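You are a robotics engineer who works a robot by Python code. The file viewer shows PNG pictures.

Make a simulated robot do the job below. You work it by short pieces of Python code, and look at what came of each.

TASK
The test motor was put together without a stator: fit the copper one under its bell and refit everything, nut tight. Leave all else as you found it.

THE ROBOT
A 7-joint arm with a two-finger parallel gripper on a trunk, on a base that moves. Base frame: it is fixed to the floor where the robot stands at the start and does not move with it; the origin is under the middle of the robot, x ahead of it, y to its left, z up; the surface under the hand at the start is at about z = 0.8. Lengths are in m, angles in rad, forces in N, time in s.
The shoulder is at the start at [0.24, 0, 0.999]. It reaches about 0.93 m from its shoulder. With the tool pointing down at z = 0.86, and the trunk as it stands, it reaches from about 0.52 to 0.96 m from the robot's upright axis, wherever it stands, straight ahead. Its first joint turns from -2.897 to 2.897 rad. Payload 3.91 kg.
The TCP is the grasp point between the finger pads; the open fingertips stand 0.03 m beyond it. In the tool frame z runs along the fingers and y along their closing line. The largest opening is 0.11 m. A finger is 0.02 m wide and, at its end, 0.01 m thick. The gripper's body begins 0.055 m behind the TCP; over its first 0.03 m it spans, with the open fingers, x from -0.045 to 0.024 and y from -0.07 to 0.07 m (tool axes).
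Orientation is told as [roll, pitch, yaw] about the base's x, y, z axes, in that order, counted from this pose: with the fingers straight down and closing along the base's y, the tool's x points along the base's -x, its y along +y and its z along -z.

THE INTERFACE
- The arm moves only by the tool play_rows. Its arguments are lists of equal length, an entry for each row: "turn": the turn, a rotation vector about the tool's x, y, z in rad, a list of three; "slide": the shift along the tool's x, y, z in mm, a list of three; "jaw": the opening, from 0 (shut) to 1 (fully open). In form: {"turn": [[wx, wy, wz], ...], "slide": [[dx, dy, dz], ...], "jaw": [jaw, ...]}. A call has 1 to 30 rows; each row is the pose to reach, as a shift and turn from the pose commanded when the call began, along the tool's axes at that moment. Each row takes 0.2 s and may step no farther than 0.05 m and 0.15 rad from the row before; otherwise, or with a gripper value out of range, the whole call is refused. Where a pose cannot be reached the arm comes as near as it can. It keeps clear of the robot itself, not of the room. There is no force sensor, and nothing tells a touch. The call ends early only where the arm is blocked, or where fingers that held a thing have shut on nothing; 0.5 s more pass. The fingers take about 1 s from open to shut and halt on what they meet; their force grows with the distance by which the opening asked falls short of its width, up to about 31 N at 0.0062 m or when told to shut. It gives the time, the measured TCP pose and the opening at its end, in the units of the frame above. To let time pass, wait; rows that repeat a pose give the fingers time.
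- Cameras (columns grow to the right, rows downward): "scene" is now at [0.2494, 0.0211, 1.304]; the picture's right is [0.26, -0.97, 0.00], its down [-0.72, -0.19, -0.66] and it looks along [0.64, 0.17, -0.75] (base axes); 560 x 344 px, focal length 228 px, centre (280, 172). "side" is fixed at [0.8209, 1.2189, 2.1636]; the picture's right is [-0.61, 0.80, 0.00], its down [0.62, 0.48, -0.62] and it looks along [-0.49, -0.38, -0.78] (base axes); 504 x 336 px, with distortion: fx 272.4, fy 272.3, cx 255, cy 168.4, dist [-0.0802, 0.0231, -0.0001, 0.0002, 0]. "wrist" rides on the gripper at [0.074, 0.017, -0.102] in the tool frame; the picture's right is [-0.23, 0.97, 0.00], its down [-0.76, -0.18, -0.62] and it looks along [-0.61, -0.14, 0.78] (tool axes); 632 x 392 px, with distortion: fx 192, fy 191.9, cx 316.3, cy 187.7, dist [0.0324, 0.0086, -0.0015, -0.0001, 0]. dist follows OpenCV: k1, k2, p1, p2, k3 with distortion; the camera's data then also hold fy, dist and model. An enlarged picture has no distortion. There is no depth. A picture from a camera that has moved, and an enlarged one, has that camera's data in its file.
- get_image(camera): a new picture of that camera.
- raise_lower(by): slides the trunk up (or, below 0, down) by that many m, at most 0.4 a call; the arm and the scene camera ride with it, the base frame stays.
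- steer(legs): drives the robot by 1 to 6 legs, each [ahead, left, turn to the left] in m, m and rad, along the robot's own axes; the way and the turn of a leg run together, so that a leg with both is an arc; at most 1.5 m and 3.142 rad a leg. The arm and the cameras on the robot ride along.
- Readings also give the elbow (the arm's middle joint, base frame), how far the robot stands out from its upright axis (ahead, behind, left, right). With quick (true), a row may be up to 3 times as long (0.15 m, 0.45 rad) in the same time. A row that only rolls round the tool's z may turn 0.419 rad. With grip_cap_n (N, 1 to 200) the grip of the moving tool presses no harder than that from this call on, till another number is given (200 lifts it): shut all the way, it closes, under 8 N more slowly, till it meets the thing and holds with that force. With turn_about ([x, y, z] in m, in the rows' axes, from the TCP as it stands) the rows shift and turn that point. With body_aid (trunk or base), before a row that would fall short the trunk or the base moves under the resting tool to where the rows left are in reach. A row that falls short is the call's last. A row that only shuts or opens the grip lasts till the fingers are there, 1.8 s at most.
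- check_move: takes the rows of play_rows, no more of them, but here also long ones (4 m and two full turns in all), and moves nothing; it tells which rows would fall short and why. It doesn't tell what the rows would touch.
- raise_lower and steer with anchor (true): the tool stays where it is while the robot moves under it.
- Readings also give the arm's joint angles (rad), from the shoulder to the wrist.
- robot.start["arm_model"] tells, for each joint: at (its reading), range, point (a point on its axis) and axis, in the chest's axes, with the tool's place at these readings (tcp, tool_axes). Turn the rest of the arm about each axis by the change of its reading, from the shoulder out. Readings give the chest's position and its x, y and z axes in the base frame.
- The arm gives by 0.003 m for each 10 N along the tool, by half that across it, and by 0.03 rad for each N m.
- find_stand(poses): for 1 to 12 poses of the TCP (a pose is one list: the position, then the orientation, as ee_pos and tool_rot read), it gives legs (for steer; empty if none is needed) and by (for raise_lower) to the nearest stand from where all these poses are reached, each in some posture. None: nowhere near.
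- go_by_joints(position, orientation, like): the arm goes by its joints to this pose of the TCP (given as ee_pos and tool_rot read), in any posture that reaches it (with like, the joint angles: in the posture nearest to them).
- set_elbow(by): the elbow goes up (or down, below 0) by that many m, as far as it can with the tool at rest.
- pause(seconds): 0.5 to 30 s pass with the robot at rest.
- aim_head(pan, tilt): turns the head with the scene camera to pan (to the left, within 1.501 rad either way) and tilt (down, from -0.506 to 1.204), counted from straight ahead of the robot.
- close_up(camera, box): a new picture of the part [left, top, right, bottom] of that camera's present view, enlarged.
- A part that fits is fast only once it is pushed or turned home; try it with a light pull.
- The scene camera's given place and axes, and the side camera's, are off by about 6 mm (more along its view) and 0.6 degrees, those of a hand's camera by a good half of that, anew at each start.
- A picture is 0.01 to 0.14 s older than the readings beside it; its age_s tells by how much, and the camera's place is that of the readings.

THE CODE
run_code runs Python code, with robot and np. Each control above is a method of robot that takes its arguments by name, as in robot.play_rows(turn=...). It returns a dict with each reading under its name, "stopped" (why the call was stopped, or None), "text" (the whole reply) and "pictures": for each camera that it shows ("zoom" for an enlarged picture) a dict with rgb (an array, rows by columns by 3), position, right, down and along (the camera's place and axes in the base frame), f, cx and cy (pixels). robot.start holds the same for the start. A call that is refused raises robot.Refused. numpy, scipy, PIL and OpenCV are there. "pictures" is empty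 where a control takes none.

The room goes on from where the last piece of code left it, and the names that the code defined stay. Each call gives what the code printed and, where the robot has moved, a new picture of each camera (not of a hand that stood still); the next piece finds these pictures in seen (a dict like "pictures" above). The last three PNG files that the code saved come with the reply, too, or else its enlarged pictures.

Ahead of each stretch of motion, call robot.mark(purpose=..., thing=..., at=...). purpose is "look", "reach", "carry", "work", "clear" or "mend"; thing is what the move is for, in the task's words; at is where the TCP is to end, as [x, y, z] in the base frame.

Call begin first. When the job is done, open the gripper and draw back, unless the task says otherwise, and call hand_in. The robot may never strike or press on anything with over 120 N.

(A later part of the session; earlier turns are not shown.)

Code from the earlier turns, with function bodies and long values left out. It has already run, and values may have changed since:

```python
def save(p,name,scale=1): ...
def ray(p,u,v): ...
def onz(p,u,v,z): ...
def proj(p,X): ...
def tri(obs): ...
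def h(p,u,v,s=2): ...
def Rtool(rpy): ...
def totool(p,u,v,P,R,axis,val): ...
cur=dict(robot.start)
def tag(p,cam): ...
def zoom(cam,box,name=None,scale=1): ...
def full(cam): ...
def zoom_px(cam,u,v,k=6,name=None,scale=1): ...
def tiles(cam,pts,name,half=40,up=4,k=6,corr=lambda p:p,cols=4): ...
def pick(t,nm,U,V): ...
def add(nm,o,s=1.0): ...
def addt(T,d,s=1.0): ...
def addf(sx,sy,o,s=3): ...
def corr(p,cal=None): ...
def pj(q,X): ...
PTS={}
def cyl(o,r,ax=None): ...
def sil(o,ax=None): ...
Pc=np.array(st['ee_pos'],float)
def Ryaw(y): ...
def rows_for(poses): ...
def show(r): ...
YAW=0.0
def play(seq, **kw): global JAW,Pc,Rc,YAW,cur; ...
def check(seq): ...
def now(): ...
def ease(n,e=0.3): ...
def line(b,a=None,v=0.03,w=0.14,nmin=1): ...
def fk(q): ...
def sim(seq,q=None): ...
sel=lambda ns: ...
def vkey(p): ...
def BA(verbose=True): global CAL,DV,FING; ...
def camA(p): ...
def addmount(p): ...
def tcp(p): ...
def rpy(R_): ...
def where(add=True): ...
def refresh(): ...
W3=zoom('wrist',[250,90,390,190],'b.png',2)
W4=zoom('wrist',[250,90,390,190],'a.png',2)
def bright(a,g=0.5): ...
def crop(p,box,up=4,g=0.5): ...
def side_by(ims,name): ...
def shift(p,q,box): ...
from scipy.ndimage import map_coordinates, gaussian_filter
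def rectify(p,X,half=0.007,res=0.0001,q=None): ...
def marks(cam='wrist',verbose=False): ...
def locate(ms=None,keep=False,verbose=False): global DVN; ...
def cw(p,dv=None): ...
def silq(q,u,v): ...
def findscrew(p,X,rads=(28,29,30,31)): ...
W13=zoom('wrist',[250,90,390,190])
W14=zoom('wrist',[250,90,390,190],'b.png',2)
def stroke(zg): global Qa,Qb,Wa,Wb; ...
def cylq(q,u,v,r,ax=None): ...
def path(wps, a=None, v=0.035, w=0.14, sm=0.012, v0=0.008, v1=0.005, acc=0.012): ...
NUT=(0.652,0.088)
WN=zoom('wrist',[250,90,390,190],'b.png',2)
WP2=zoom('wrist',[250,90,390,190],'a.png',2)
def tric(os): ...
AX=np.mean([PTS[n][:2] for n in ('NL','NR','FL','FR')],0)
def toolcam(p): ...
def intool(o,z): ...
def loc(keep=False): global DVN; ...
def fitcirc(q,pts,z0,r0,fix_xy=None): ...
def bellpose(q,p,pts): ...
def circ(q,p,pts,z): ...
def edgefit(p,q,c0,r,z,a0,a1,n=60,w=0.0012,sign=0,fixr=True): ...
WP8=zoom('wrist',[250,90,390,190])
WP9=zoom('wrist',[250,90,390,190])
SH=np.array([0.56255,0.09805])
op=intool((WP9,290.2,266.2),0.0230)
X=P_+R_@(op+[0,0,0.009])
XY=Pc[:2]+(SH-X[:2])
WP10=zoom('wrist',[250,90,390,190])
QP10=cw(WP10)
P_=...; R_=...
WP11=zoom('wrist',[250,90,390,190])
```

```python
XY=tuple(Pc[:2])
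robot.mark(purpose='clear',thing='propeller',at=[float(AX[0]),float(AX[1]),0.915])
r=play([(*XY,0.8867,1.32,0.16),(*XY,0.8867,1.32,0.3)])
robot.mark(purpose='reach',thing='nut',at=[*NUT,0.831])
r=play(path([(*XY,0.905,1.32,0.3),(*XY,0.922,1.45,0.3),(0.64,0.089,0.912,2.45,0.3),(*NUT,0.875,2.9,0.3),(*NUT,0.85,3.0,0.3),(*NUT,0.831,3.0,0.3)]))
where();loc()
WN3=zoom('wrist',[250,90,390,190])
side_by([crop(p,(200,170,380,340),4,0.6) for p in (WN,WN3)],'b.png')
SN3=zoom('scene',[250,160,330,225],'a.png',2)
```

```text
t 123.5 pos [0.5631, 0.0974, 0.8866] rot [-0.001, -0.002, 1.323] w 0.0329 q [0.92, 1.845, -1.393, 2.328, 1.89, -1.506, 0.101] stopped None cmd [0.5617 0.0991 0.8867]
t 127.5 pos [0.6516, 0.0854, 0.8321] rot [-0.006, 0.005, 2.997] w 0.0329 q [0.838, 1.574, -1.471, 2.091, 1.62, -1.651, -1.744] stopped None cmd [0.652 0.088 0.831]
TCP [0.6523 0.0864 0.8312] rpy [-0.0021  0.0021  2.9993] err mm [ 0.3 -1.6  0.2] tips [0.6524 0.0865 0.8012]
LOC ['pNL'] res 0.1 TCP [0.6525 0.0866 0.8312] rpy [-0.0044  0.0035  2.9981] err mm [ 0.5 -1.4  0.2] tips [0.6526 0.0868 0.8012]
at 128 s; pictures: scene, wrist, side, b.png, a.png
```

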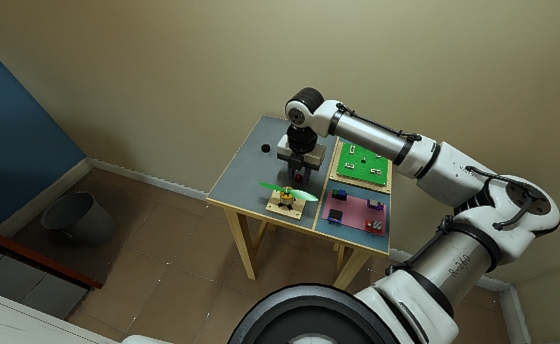

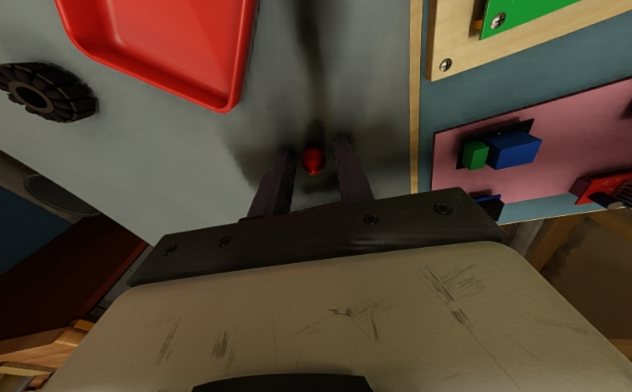

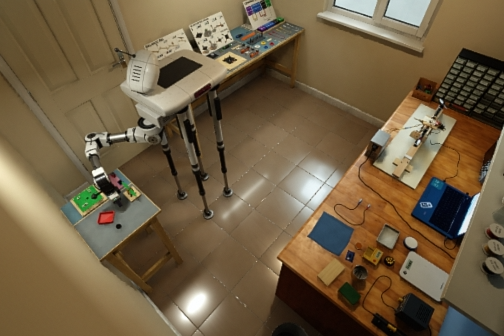

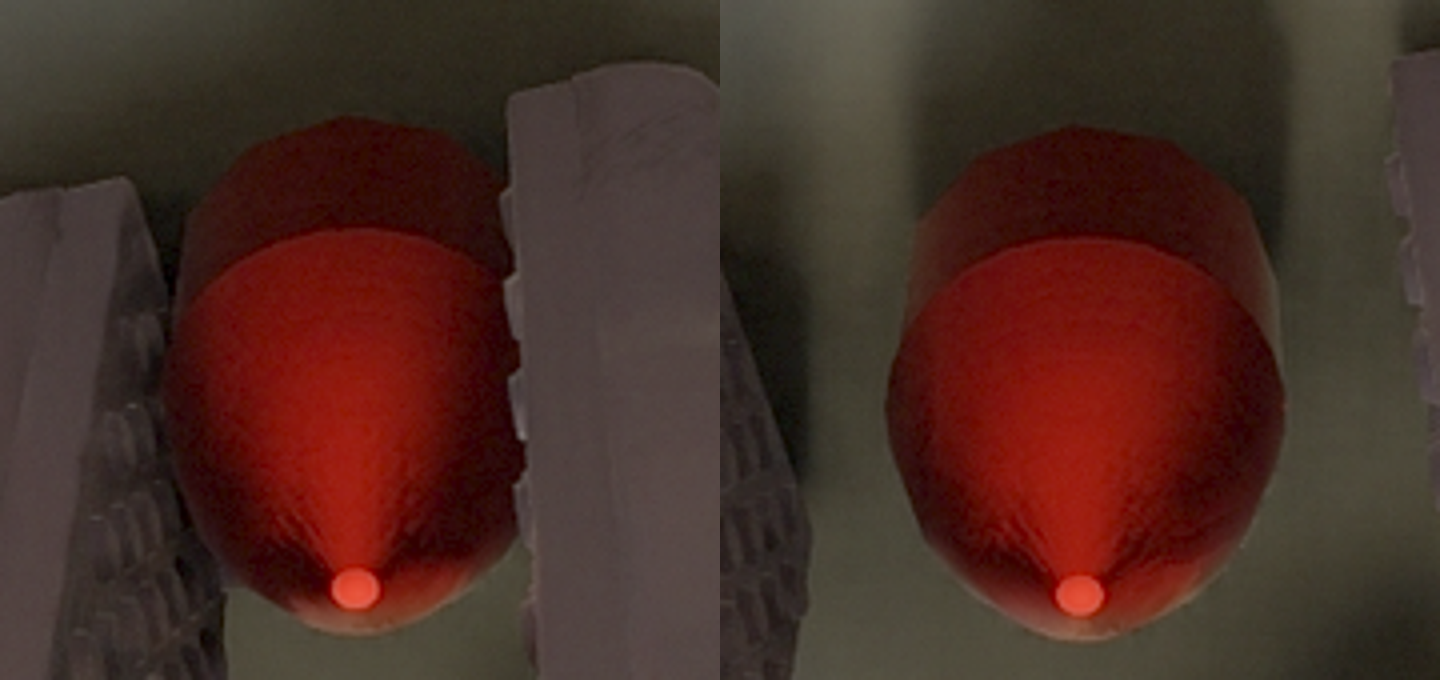

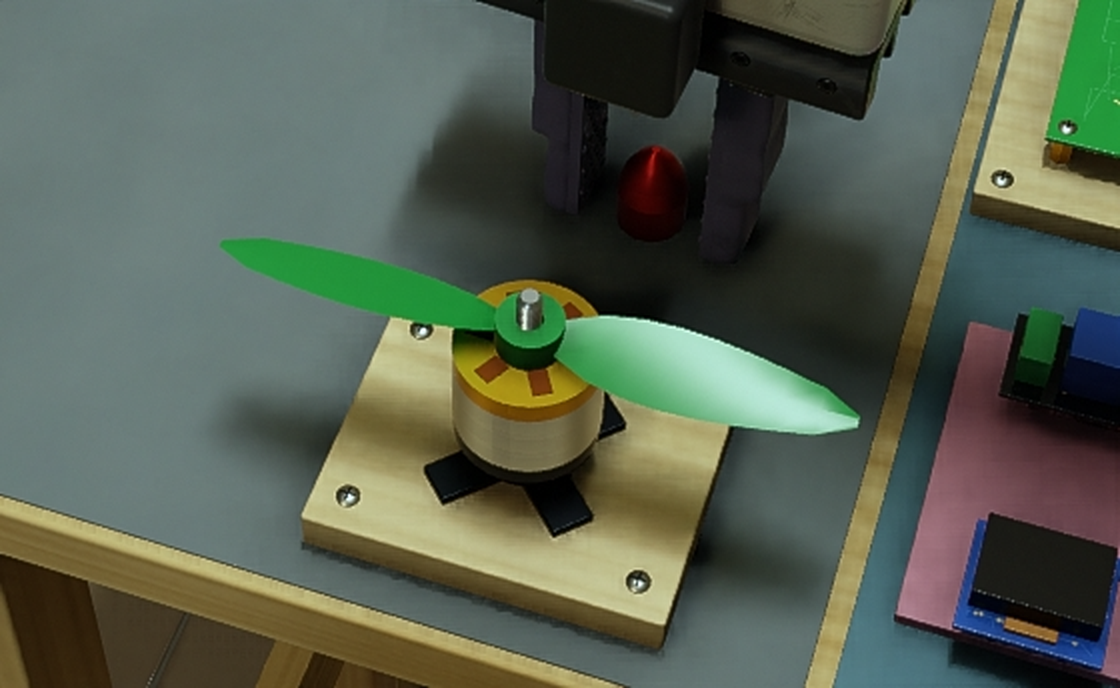

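```python
r=play([(*NUT,0.831,3.0,0.0)])
robot.mark(purpose='carry',thing='nut',at=[float(AX[0]),float(AX[1]),0.90])
XY=(0.5617,0.0989)
r=play(path([(*NUT,0.85,3.0,0),(*NUT,0.912,3.35,0),(*XY,0.93,4.3,0),(*XY,0.907,4.35,0)]))
where();P_,R_=loc(keep=True)
WN4=zoom('wrist',[250,90,390,190]);QN4=cw(WN4)
side_by([crop(p,(200,140,380,340),4,0.6) for p in (Wb,WN4)],'b.png')
SN4=zoom('scene',[268,176,308,208],'a.png',2)
```

```text
t 128.5 pos [0.6516, 0.0855, 0.832] rot [-0.006, 0.005, 2.997] w 0.0169 q [0.838, 1.574, -1.471, 2.091, 1.62, -1.651, -1.744] stopped None cmd [0.652 0.088 0.831]
t 131.7 pos [0.5619, 0.0972, 0.9072] rot [0.0, -0.002, -1.932] w 0.0169 q [0.853, 1.614, -1.234, 2.311, 1.836, -1.789, -2.857] stopped None cmd [0.5617 0.0989 0.907 ]
TCP [0.5625 0.0973 0.9077] rpy [ 0.0012 -0.0018 -1.9313] err mm [ 0.8 -1.6  0.7] tips [0.5625 0.0972 0.8777]
LOC ['NL', 'FL', 'FR', 'pNL'] res 0.8 TCP [0.562  0.0971 0.9075] rpy [ 0.0003 -0.002  -1.9312] err mm [ 0.3 -1.8  0.5] tips [0.562  0.097  0.8775]
at 132 s; pictures: scene, wrist, side, b.png, a.png
```

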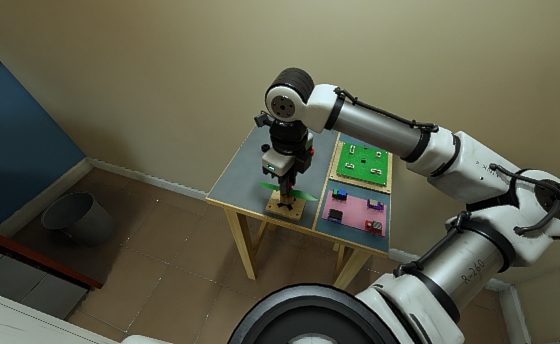

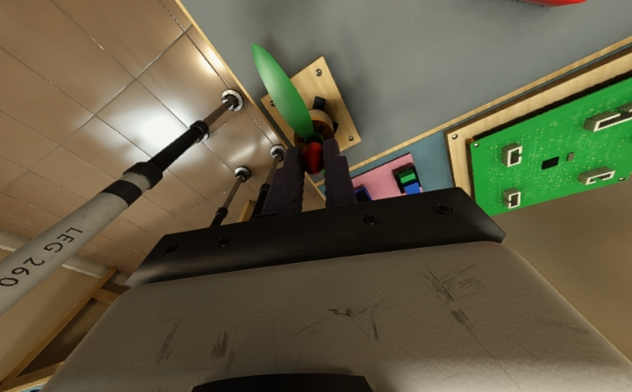

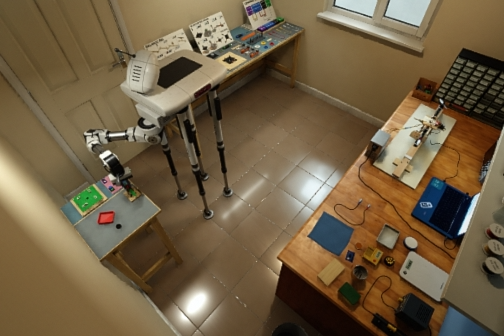

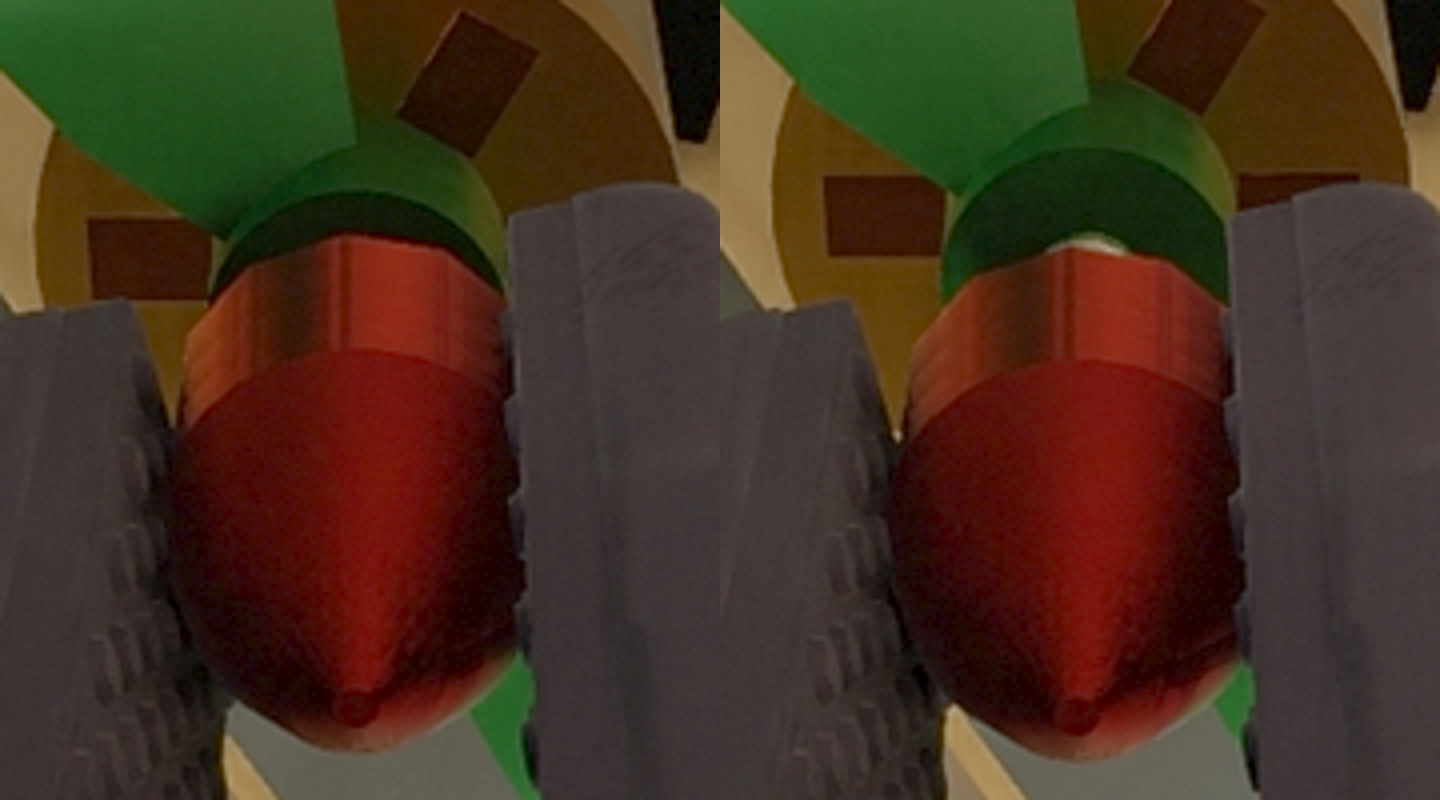

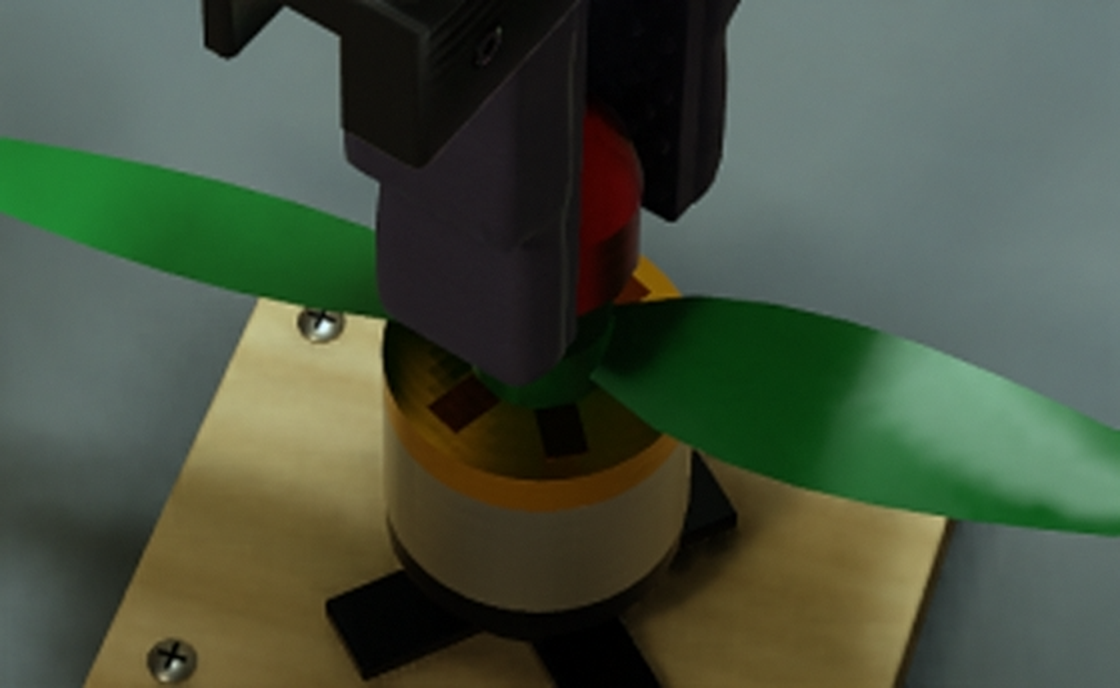

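```python
on=intool((WN4,200+(1078-720)/4,140+714/4),0.0047);print(on,P_+R_@(on+[0,0,.0274]))
robot.mark(purpose='work',thing='nut',at=[float(AX[0]),float(AX[1]),0.899])
XY=(0.5621,0.0995)
r=play([(*XY,z,4.35,0) for z in (0.9062,0.9045,0.9025,0.9003,0.8982)])
P_,R_=loc();print('nut bottom',P_+R_@(on+[0,0,.0274]))
WN5=zoom('wrist',[250,90,390,190]);QN5=cw(WN5)
side_by([crop(p,(200,140,380,340),4,0.6) for p in (W14,WN5)],'b.png')
```

```text
[0.0006 0.0001 0.0047] [0.5623 0.0976 0.8754]
t 132.9 pos [0.5622, 0.0988, 0.9014] rot [0.0, -0.001, -1.932] w 0.0169 q [0.85, 1.604, -1.251, 2.314, 1.815, -1.782, -2.855] stopped None cmd [0.5621 0.0995 0.8982]
LOC ['NL', 'FL', 'FR', 'pNL'] res 0.7 TCP [0.5627 0.0984 0.9006] rpy [ 0.     -0.0007 -1.9323] err mm [ 0.6 -1.1  2.4] tips [0.5627 0.0984 0.8706]
nut bottom [0.563  0.0989 0.8685]
at 133 s; pictures: scene, wrist, side, b.png
```

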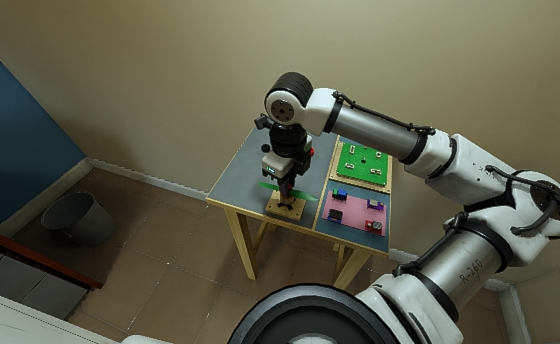

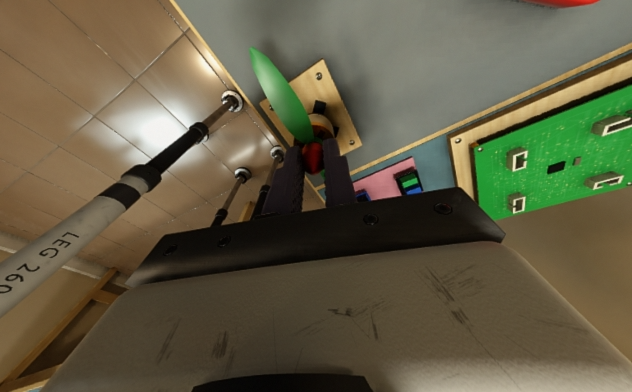

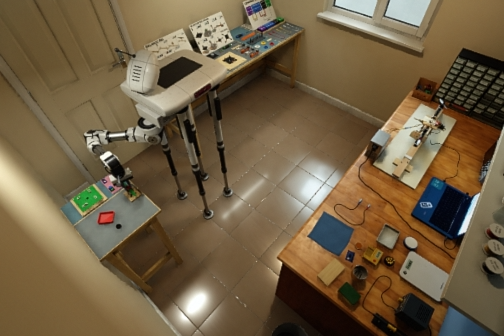

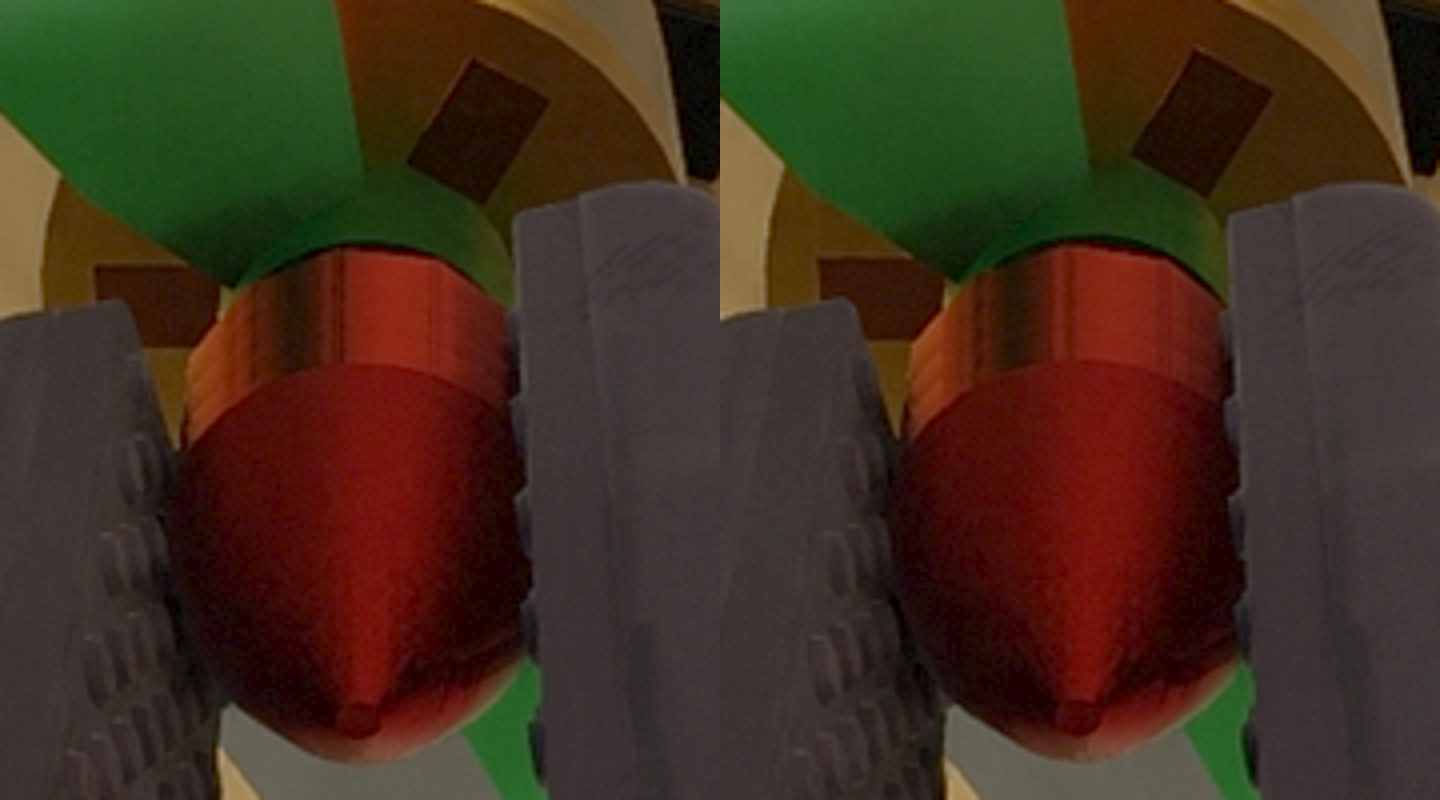

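```python
XY=(0.5619,0.0989)
a=np.array([*XY,0.8978,4.27,0])
r=play([a]+line((*a[:3],-1.35,0.0),a=a,w=0.38))
P_,R_=loc();print('nut bottom',P_+R_@(on+[0,0,.0274]))
WN6=zoom('wrist',[250,90,390,190]);QN6=cw(WN6)
side_by([crop(p,(200,140,380,340),4,0.6) for p in (W13,WN6)],'b.png')
print('tip before',silq(QN5,200+(1078-720)/4,140+717/4))
```

```text
t 137.6 pos [0.5621, 0.0984, 0.8997] rot [-0.001, 0.001, -1.348] w 0.0169 q [0.935, 1.918, -1.382, 2.316, 1.951, -1.466, 2.74] stopped None cmd [0.5619 0.0989 0.8978]
LOC ['NL', 'FL', 'pFL'] res 1.3 TCP [0.5626 0.0985 0.8998] rpy [-0.0009  0.0018 -1.3425] err mm [ 0.7 -0.4  2. ] tips [0.5626 0.0985 0.8698]
nut bottom [0.5625 0.0992 0.8677]
tip before [0.5625 0.0983 0.8949]
at 138 s; pictures: scene, wrist, side, b.png
```

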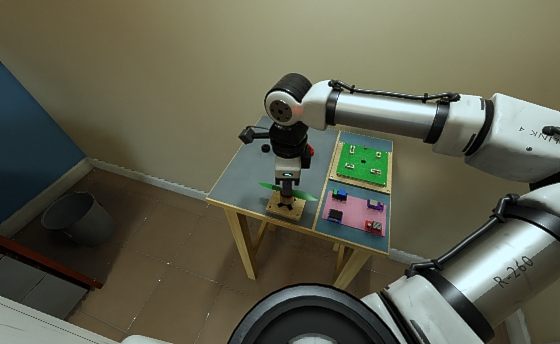

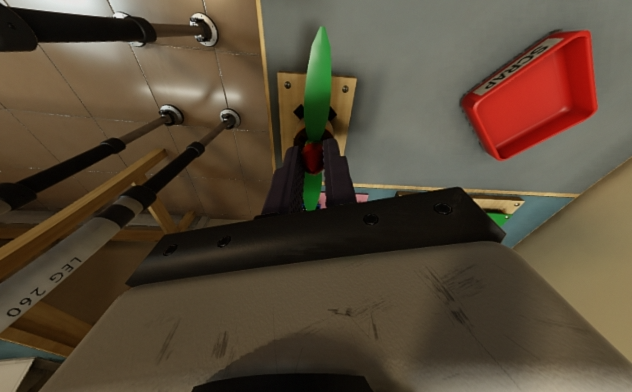

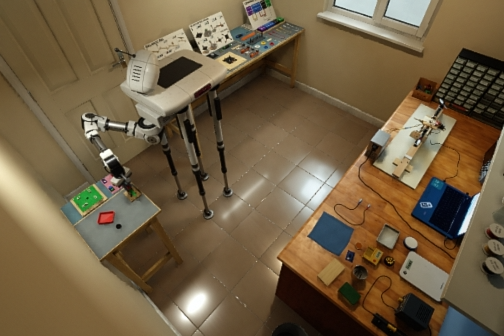

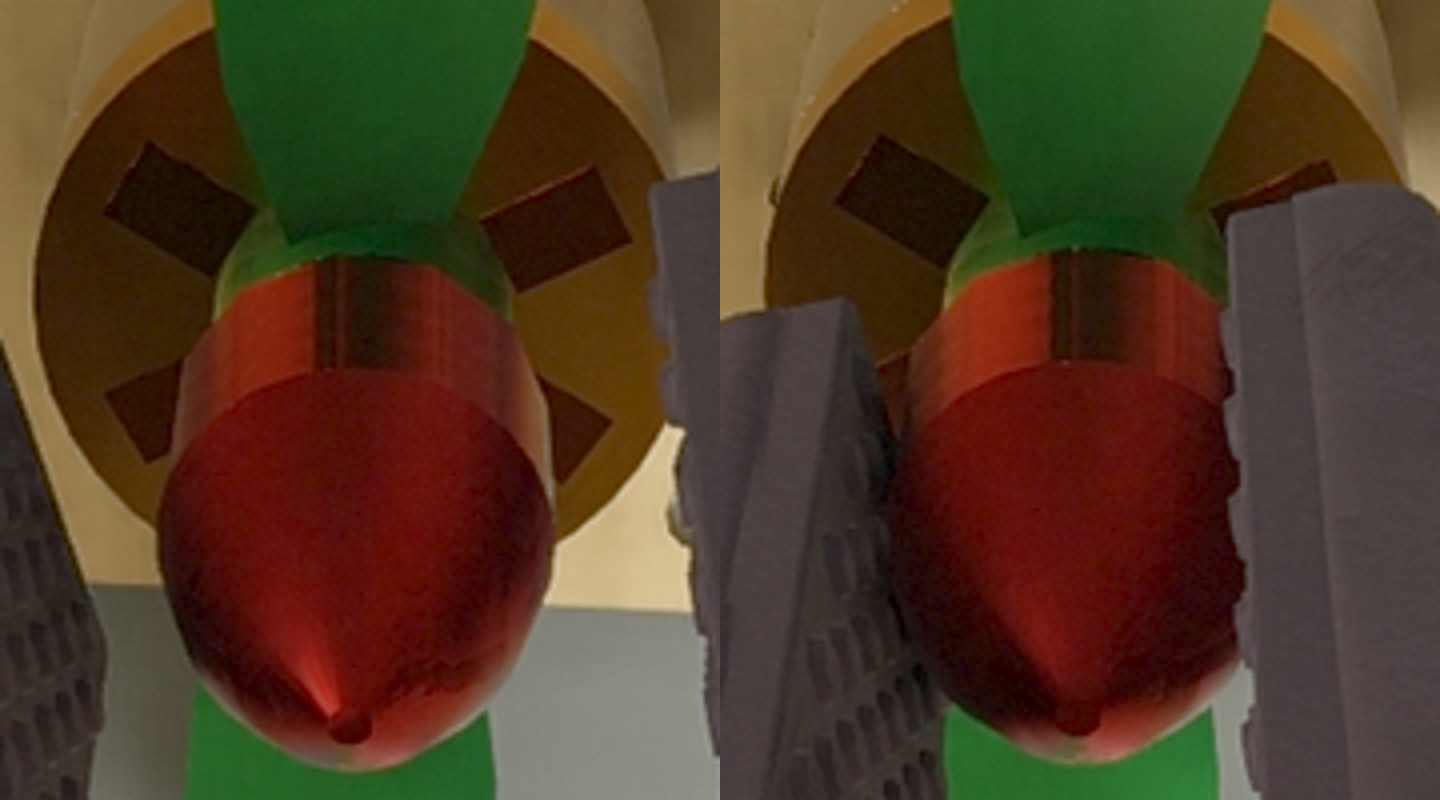

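```python
print('tip',silq(QN6,200+(1078-720)/4,140+717/4))
PICS=[]
def regrip(zg):
    robot.mark(purpose='reach',thing='nut',at=[float(AX[0]),float(AX[1]),zg])
    play([(*XY,zg,YAW,0),(*XY,zg,YAW,0.28)]+line((*XY,zg,4.35,0.28),a=(*XY,zg,YAW,0.28),w=0.41))
def snap():
    P_,R_=loc();p=zoom('wrist',[250,90,390,190]);PICS.append((p,cw(p),P_,R_));return p
def tighten(zg,to=-1.35):
    robot.mark(purpose='work',thing='nut',at=[float(AX[0]),float(AX[1]),zg-0.001])
    a=np.array([*XY,zg-0.0012,4.26,0])
    return play([(*Pc,YAW,0),a]+line((*a[:3],to,0.0),a=a,w=0.39))
for zg in (0.8988,0.8980,0.8972):
    regrip(zg);r=tighten(zg);snap()
    if r['stopped']:break
side_by([crop(p[0],(220,140,360,340),3,0.6) for p in PICS],'b.png')
SN5=zoom('scene',[250,160,330,225],'a.png',2)
```

```text
tip [0.5625 0.0983 0.8941]
t 142.6 pos [0.5621, 0.0974, 0.8996] rot [0.005, 0.001, -1.936] w 0.0312 q [0.862, 1.625, -1.262, 2.32, 1.82, -1.759, -2.857] stopped None cmd [0.5619 0.0989 0.8988]
t 147.9 pos [0.5626, 0.0977, 0.8984] rot [-0.001, -0.002, -1.351] w 0.0178 q [0.932, 1.894, -1.377, 2.318, 1.936, -1.491, 2.756] stopped None cmd [0.5619 0.0989 0.8976]
LOC ['NL', 'FL', 'pFL'] res 0.5 TCP [0.5629 0.0974 0.8986] rpy [-0.0009 -0.0014 -1.3508] err mm [ 1.  -1.5  1. ] tips [0.5629 0.0974 0.8686]
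t 152.7 pos [0.5625, 0.098, 0.8983] rot [0.0, 0.001, -1.935] w 0.0307 q [0.857, 1.604, -1.26, 2.32, 1.81, -1.773, -2.855] stopped None cmd [0.5619 0.0989 0.898 ]
t 157.9 pos [0.5621, 0.0971, 0.8979] rot [0.001, -0.003, -1.353] w 0.0183 q [0.935, 1.927, -1.389, 2.316, 1.951, -1.463, 2.745] stopped None cmd [0.5619 0.0989 0.8968]
LOC ['NL', 'FL', 'pFL'] res 0.6 TCP [0.5628 0.0977 0.8976] rpy [-0.0013 -0.003  -1.3512] err mm [ 0.9 -1.2  0.8] tips [0.5628 0.0976 0.8676]
t 163.0 pos [0.5621, 0.0973, 0.8974] rot [0.003, 0.0, -1.936] w 0.0311 q [0.866, 1.635, -1.276, 2.32, 1.819, -1.74, -2.862] stopped None cmd [0.5619 0.0989 0.8972]
t 168.5 pos [0.5635, 0.0984, 0.8956] rot [0.001, 0.0, -1.351] w 0.0175 q [0.932, 1.901, -1.386, 2.321, 1.934, -1.477, 2.754] stopped None cmd [0.5619 0.0989 0.896 ]
LOC ['NL', 'FL', 'pFL'] res 0.9 TCP [0.5627 0.098  0.8961] rpy [ 0.0004  0.0007 -1.35  ] err mm [ 0.8 -0.9  0.1] tips [0.5627 0.098  0.8661]
at 168 s; pictures: scene, wrist, side, b.png, a.png
```

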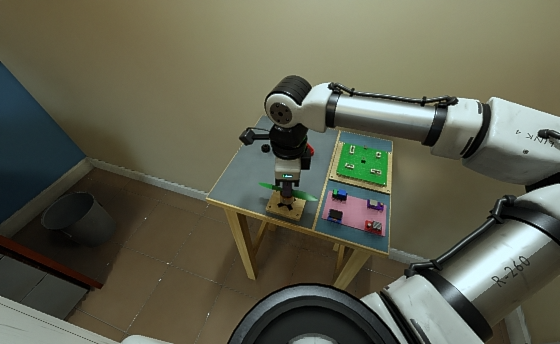

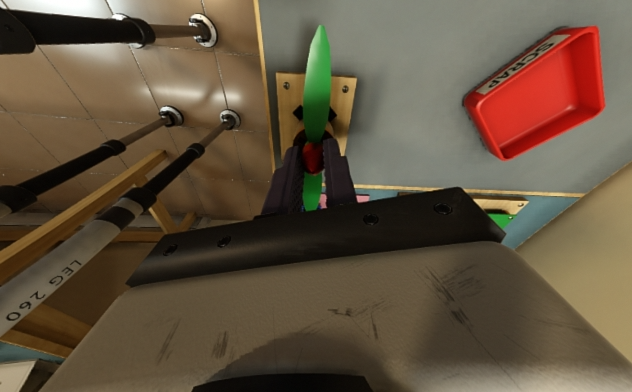

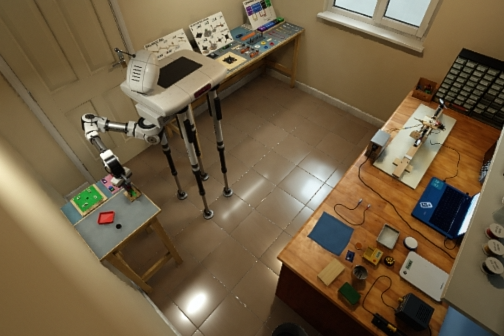

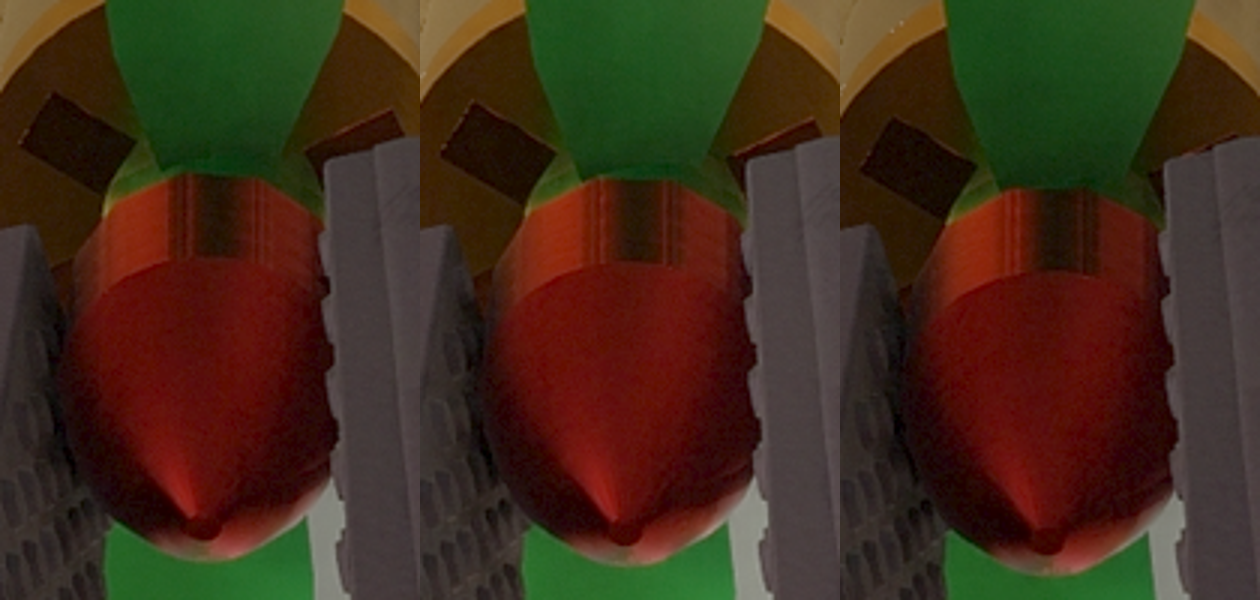

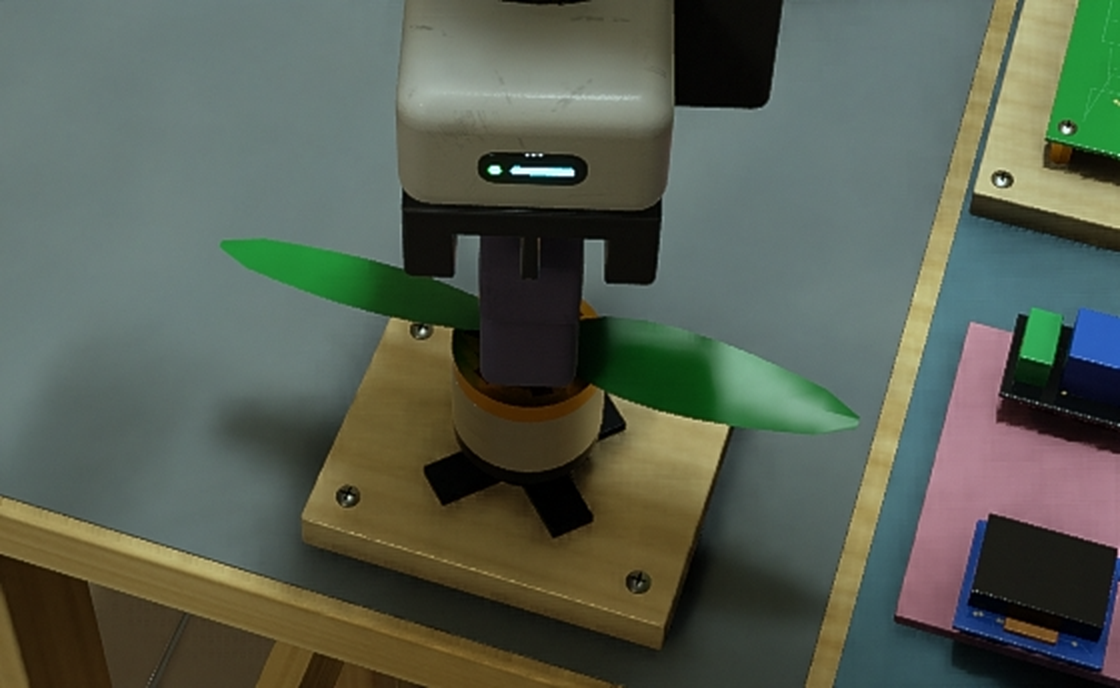

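```python
for p,(u,v) in zip(PICS,((203,529),(626-420,532),(1047-840,541))): print(silq(p[1],220+u/3,140+v/3))
print('start',PTS['tip0'],silq(cw(W3,DV[vkey(W3)]),*h(W3,576,644)[1:]))
side_by([crop(p,(220,140,360,340),4,0.6) for p in (W3,W4,PICS[-1][0])],'b.png')
```

```text
[0.5625 0.0983 0.8936]
[0.5626 0.0983 0.8925]
[0.5626 0.0983 0.8915]
start [0.5625 0.0982 0.8909] [0.5624 0.0983 0.8908]
at 168 s; pictures: b.png
```

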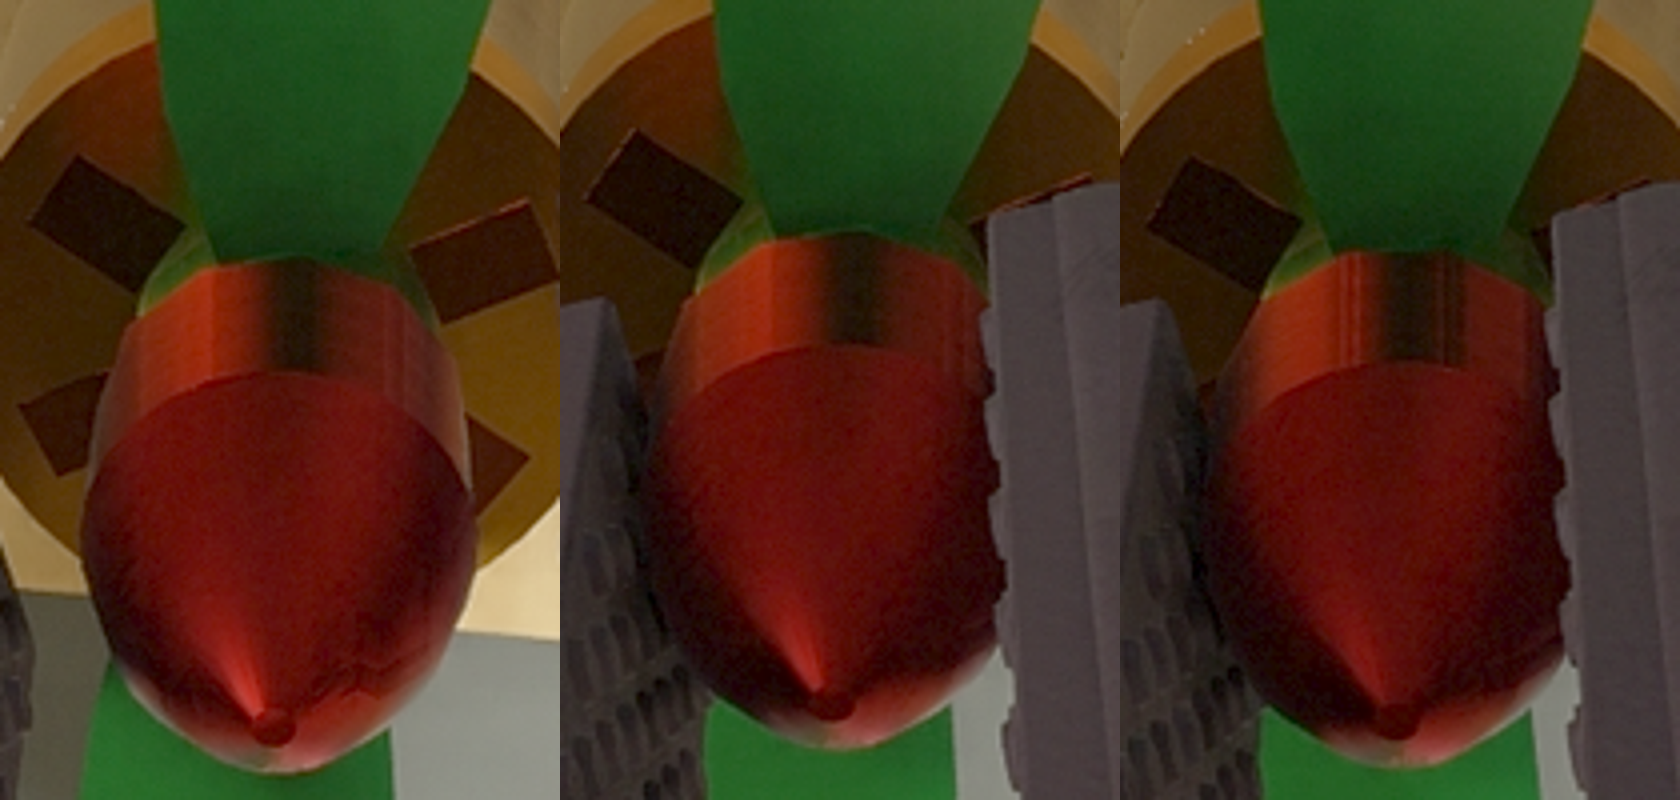

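```python
zg=0.8964
robot.mark(purpose='reach',thing='nut',at=[float(AX[0]),float(AX[1]),zg])
play([(*Pc,YAW,0.28)]+line((*Pc,4.07,0.28),a=(*Pc,YAW,0.28),w=0.41))
robot.mark(purpose='work',thing='nut',at=[float(AX[0]),float(AX[1]),0.896])
def lag():
    y=0.5*(rpy(tcp(full('wrist'))[1])[2]+cur['tool_rot'][2]);return (y-YAW+np.pi)%(2*np.pi)-np.pi
PICS=[]
r=play([(*Pc,YAW,0)]+line((*Pc,1.9,0.0),a=(*Pc,YAW,0),w=0.35));snap();w0=r['width'];print('lag',lag())
while abs(lag())<0.007 and abs(cur['width']-w0)<0.0004 and YAW>-0.6 and not cur['stopped']:
    r=play(line((*Pc,YAW-0.8,0.0),w=0.2));snap();print('lag',lag())
side_by([crop(p[0],(220,140,360,340),3,0.6) for p in PICS],'b.png')
SN5=zoom('scene',[250,160,330,225],'a.png',2)
```

```text
t 173.3 pos [0.5631, 0.0972, 0.8959] rot [0.003, -0.002, -2.213] w 0.0309 q [0.871, 1.648, -1.283, 2.32, 1.824, -1.73, -2.588] stopped None cmd [0.5619 0.0989 0.896 ]
t 176.1 pos [0.5627, 0.0985, 0.8947] rot [-0.002, -0.003, 1.904] w 0.0178 q [0.923, 1.859, -1.37, 2.321, 1.916, -1.513, -0.489] stopped None cmd [0.5619 0.0989 0.896 ]
LOC ['NR', 'FR'] res 0.5 TCP [0.5623 0.0989 0.8958] rpy [-0.0017 -0.0031  1.9044] err mm [ 0.4  0.  -0.2] tips [0.5623 0.099  0.8658]
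lag 0.004184139858475877
t 177.7 pos [0.5614, 0.0982, 0.8957] rot [0.002, 0.0, 1.106] w 0.0173 q [0.932, 1.881, -1.381, 2.323, 1.925, -1.492, 0.302] stopped None cmd [0.5619 0.0989 0.896 ]
LOC ['NL', 'NR', 'pNL', 'pFL'] res 1.0 TCP [0.562  0.0974 0.8957] rpy [ 0.0009 -0.0012  1.1072] err mm [ 0.1 -1.5 -0.3] tips [0.562  0.0974 0.8657]
lag 0.005882946631262875
at 178 s; pictures: scene, wrist, side, b.png, a.png
```

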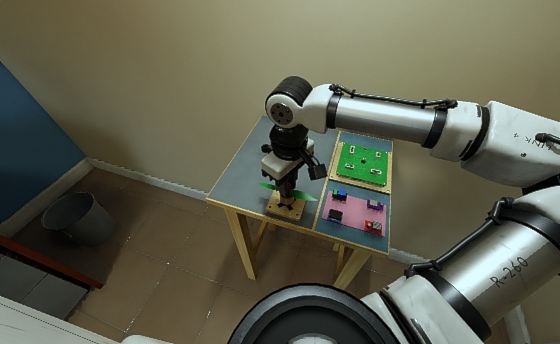

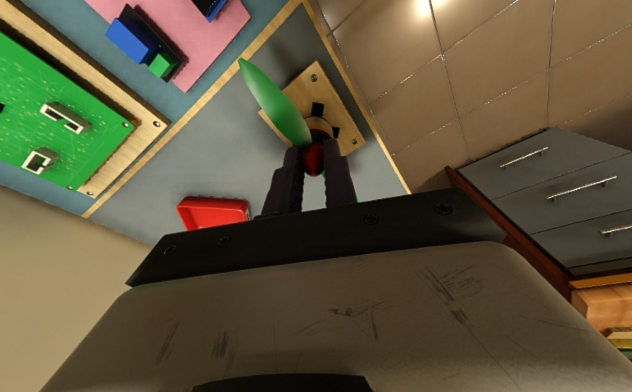

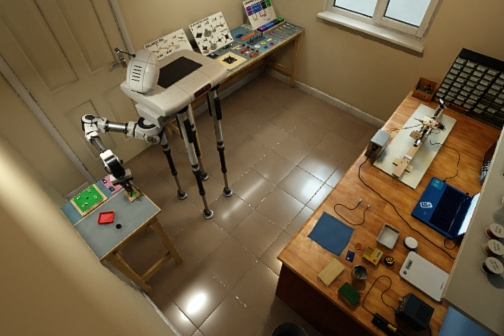

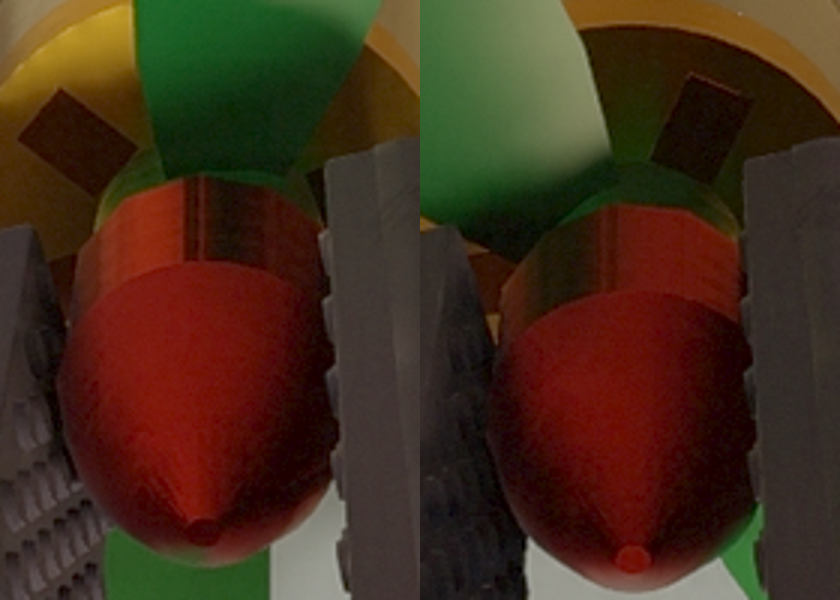

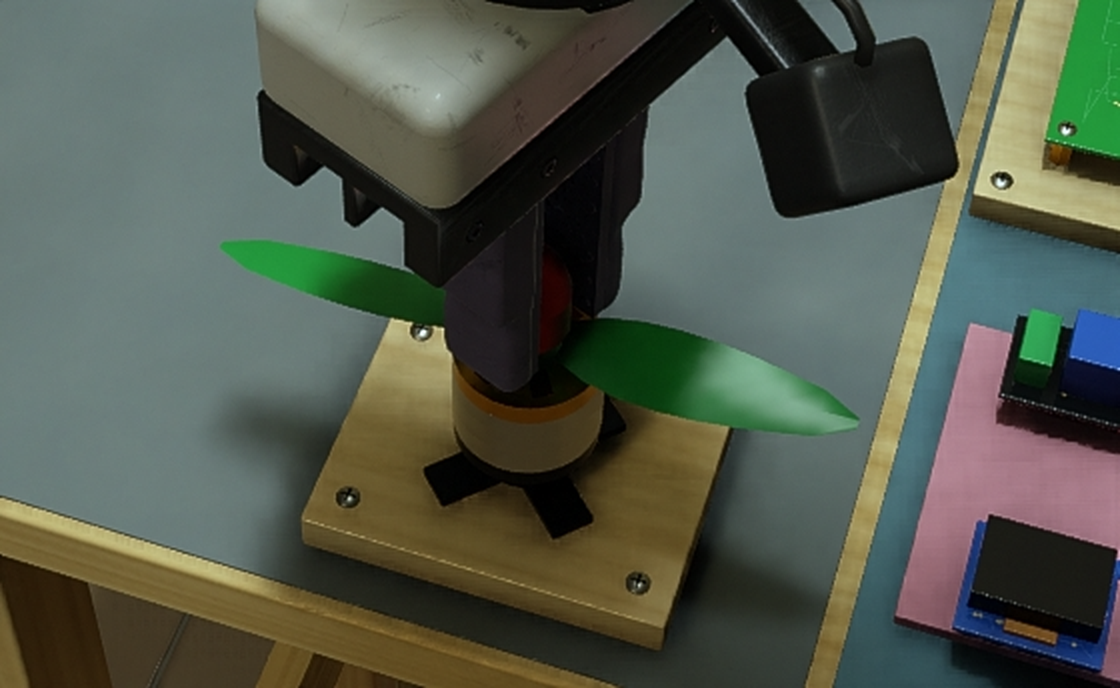

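```python
NAX=np.array([0.56255,0.0983])
def facet(p,q,z=0.8638):
    # fit the 12-sided lower outline (red against green); returns the vertex angle modulo 30 degrees
    I=p['rgb'].astype(float);G=gaussian_filter((I[...,0]-I[...,1])/(I[...,0]+I[...,1]+8),0.8)
    d=q['position'][:2]-NAX;a0=np.arctan2(d[1],d[0]);A=a0+np.linspace(-0.85,0.85,70);rr=[]
    for a in A:
        rs=np.linspace(0.008,0.0104,81);uv=np.array([pj(q,np.array([*(NAX+k*np.array([np.cos(a),np.sin(a)])),z])) for k in rs])
        g=np.gradient(map_coordinates(G,uv.T[::-1],order=3));rr.append(rs[np.argmin(g)]*1000)
    B=np.stack([np.ones_like(A),np.cos(A),np.sin(A),np.cos(12*A),np.sin(12*A)],1);c=np.linalg.lstsq(B,np.array(rr),rcond=None)[0]
    return round(float(np.degrees(np.arctan2(c[4],c[3])/12)%30),1),round(float(np.hypot(c[3],c[4])),3),round(float(np.mean(rr)),2)
print('start',facet(W3,cw(W3,DV[vkey(W3)])))
for p in PICS: print(facet(p[0],p[1]),np.degrees(rpy(p[3])[2]))
print(silq(PICS[0][1],220+203/3,140+531/3),silq(PICS[1][1],220+(631-420)/3,140+559/3))
r=play(line((*Pc,YAW-0.3,0.0),w=0.1));snap();print('lag',lag())
p=PICS[-1];print(facet(p[0],p[1]),np.degrees(rpy(p[3])[2]))
side_by([crop(p[0],(220,140,360,350),4,0.5) for p in PICS],'b.png')
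```

```text
start (26.3, 0.129, 9.4)
(11.7, 0.127, 9.44) 109.1144841682391
(0.5, 0.138, 9.38) 63.44051185870975
[0.5627 0.0983 0.8907] [0.5626 0.0982 0.8911]
t 178.8 pos [0.5615, 0.0987, 0.8957] rot [0.002, 0.0, 0.803] w 0.0183 q [0.925, 1.861, -1.372, 2.321, 1.918, -1.513, 0.614] stopped None cmd [0.5619 0.0989 0.896 ]
LOC ['NL', 'NR', 'pNL'] res 0.6 TCP [0.5621 0.0979 0.8957] rpy [ 0.0014 -0.0007  0.8033] err mm [ 0.2 -1.  -0.3] tips [0.5621 0.098  0.8657]
lag 0.0026411170077764723
(0.1, 0.109, 9.43) 46.02298702779991
at 179 s; pictures: scene, wrist, side, b.png
```

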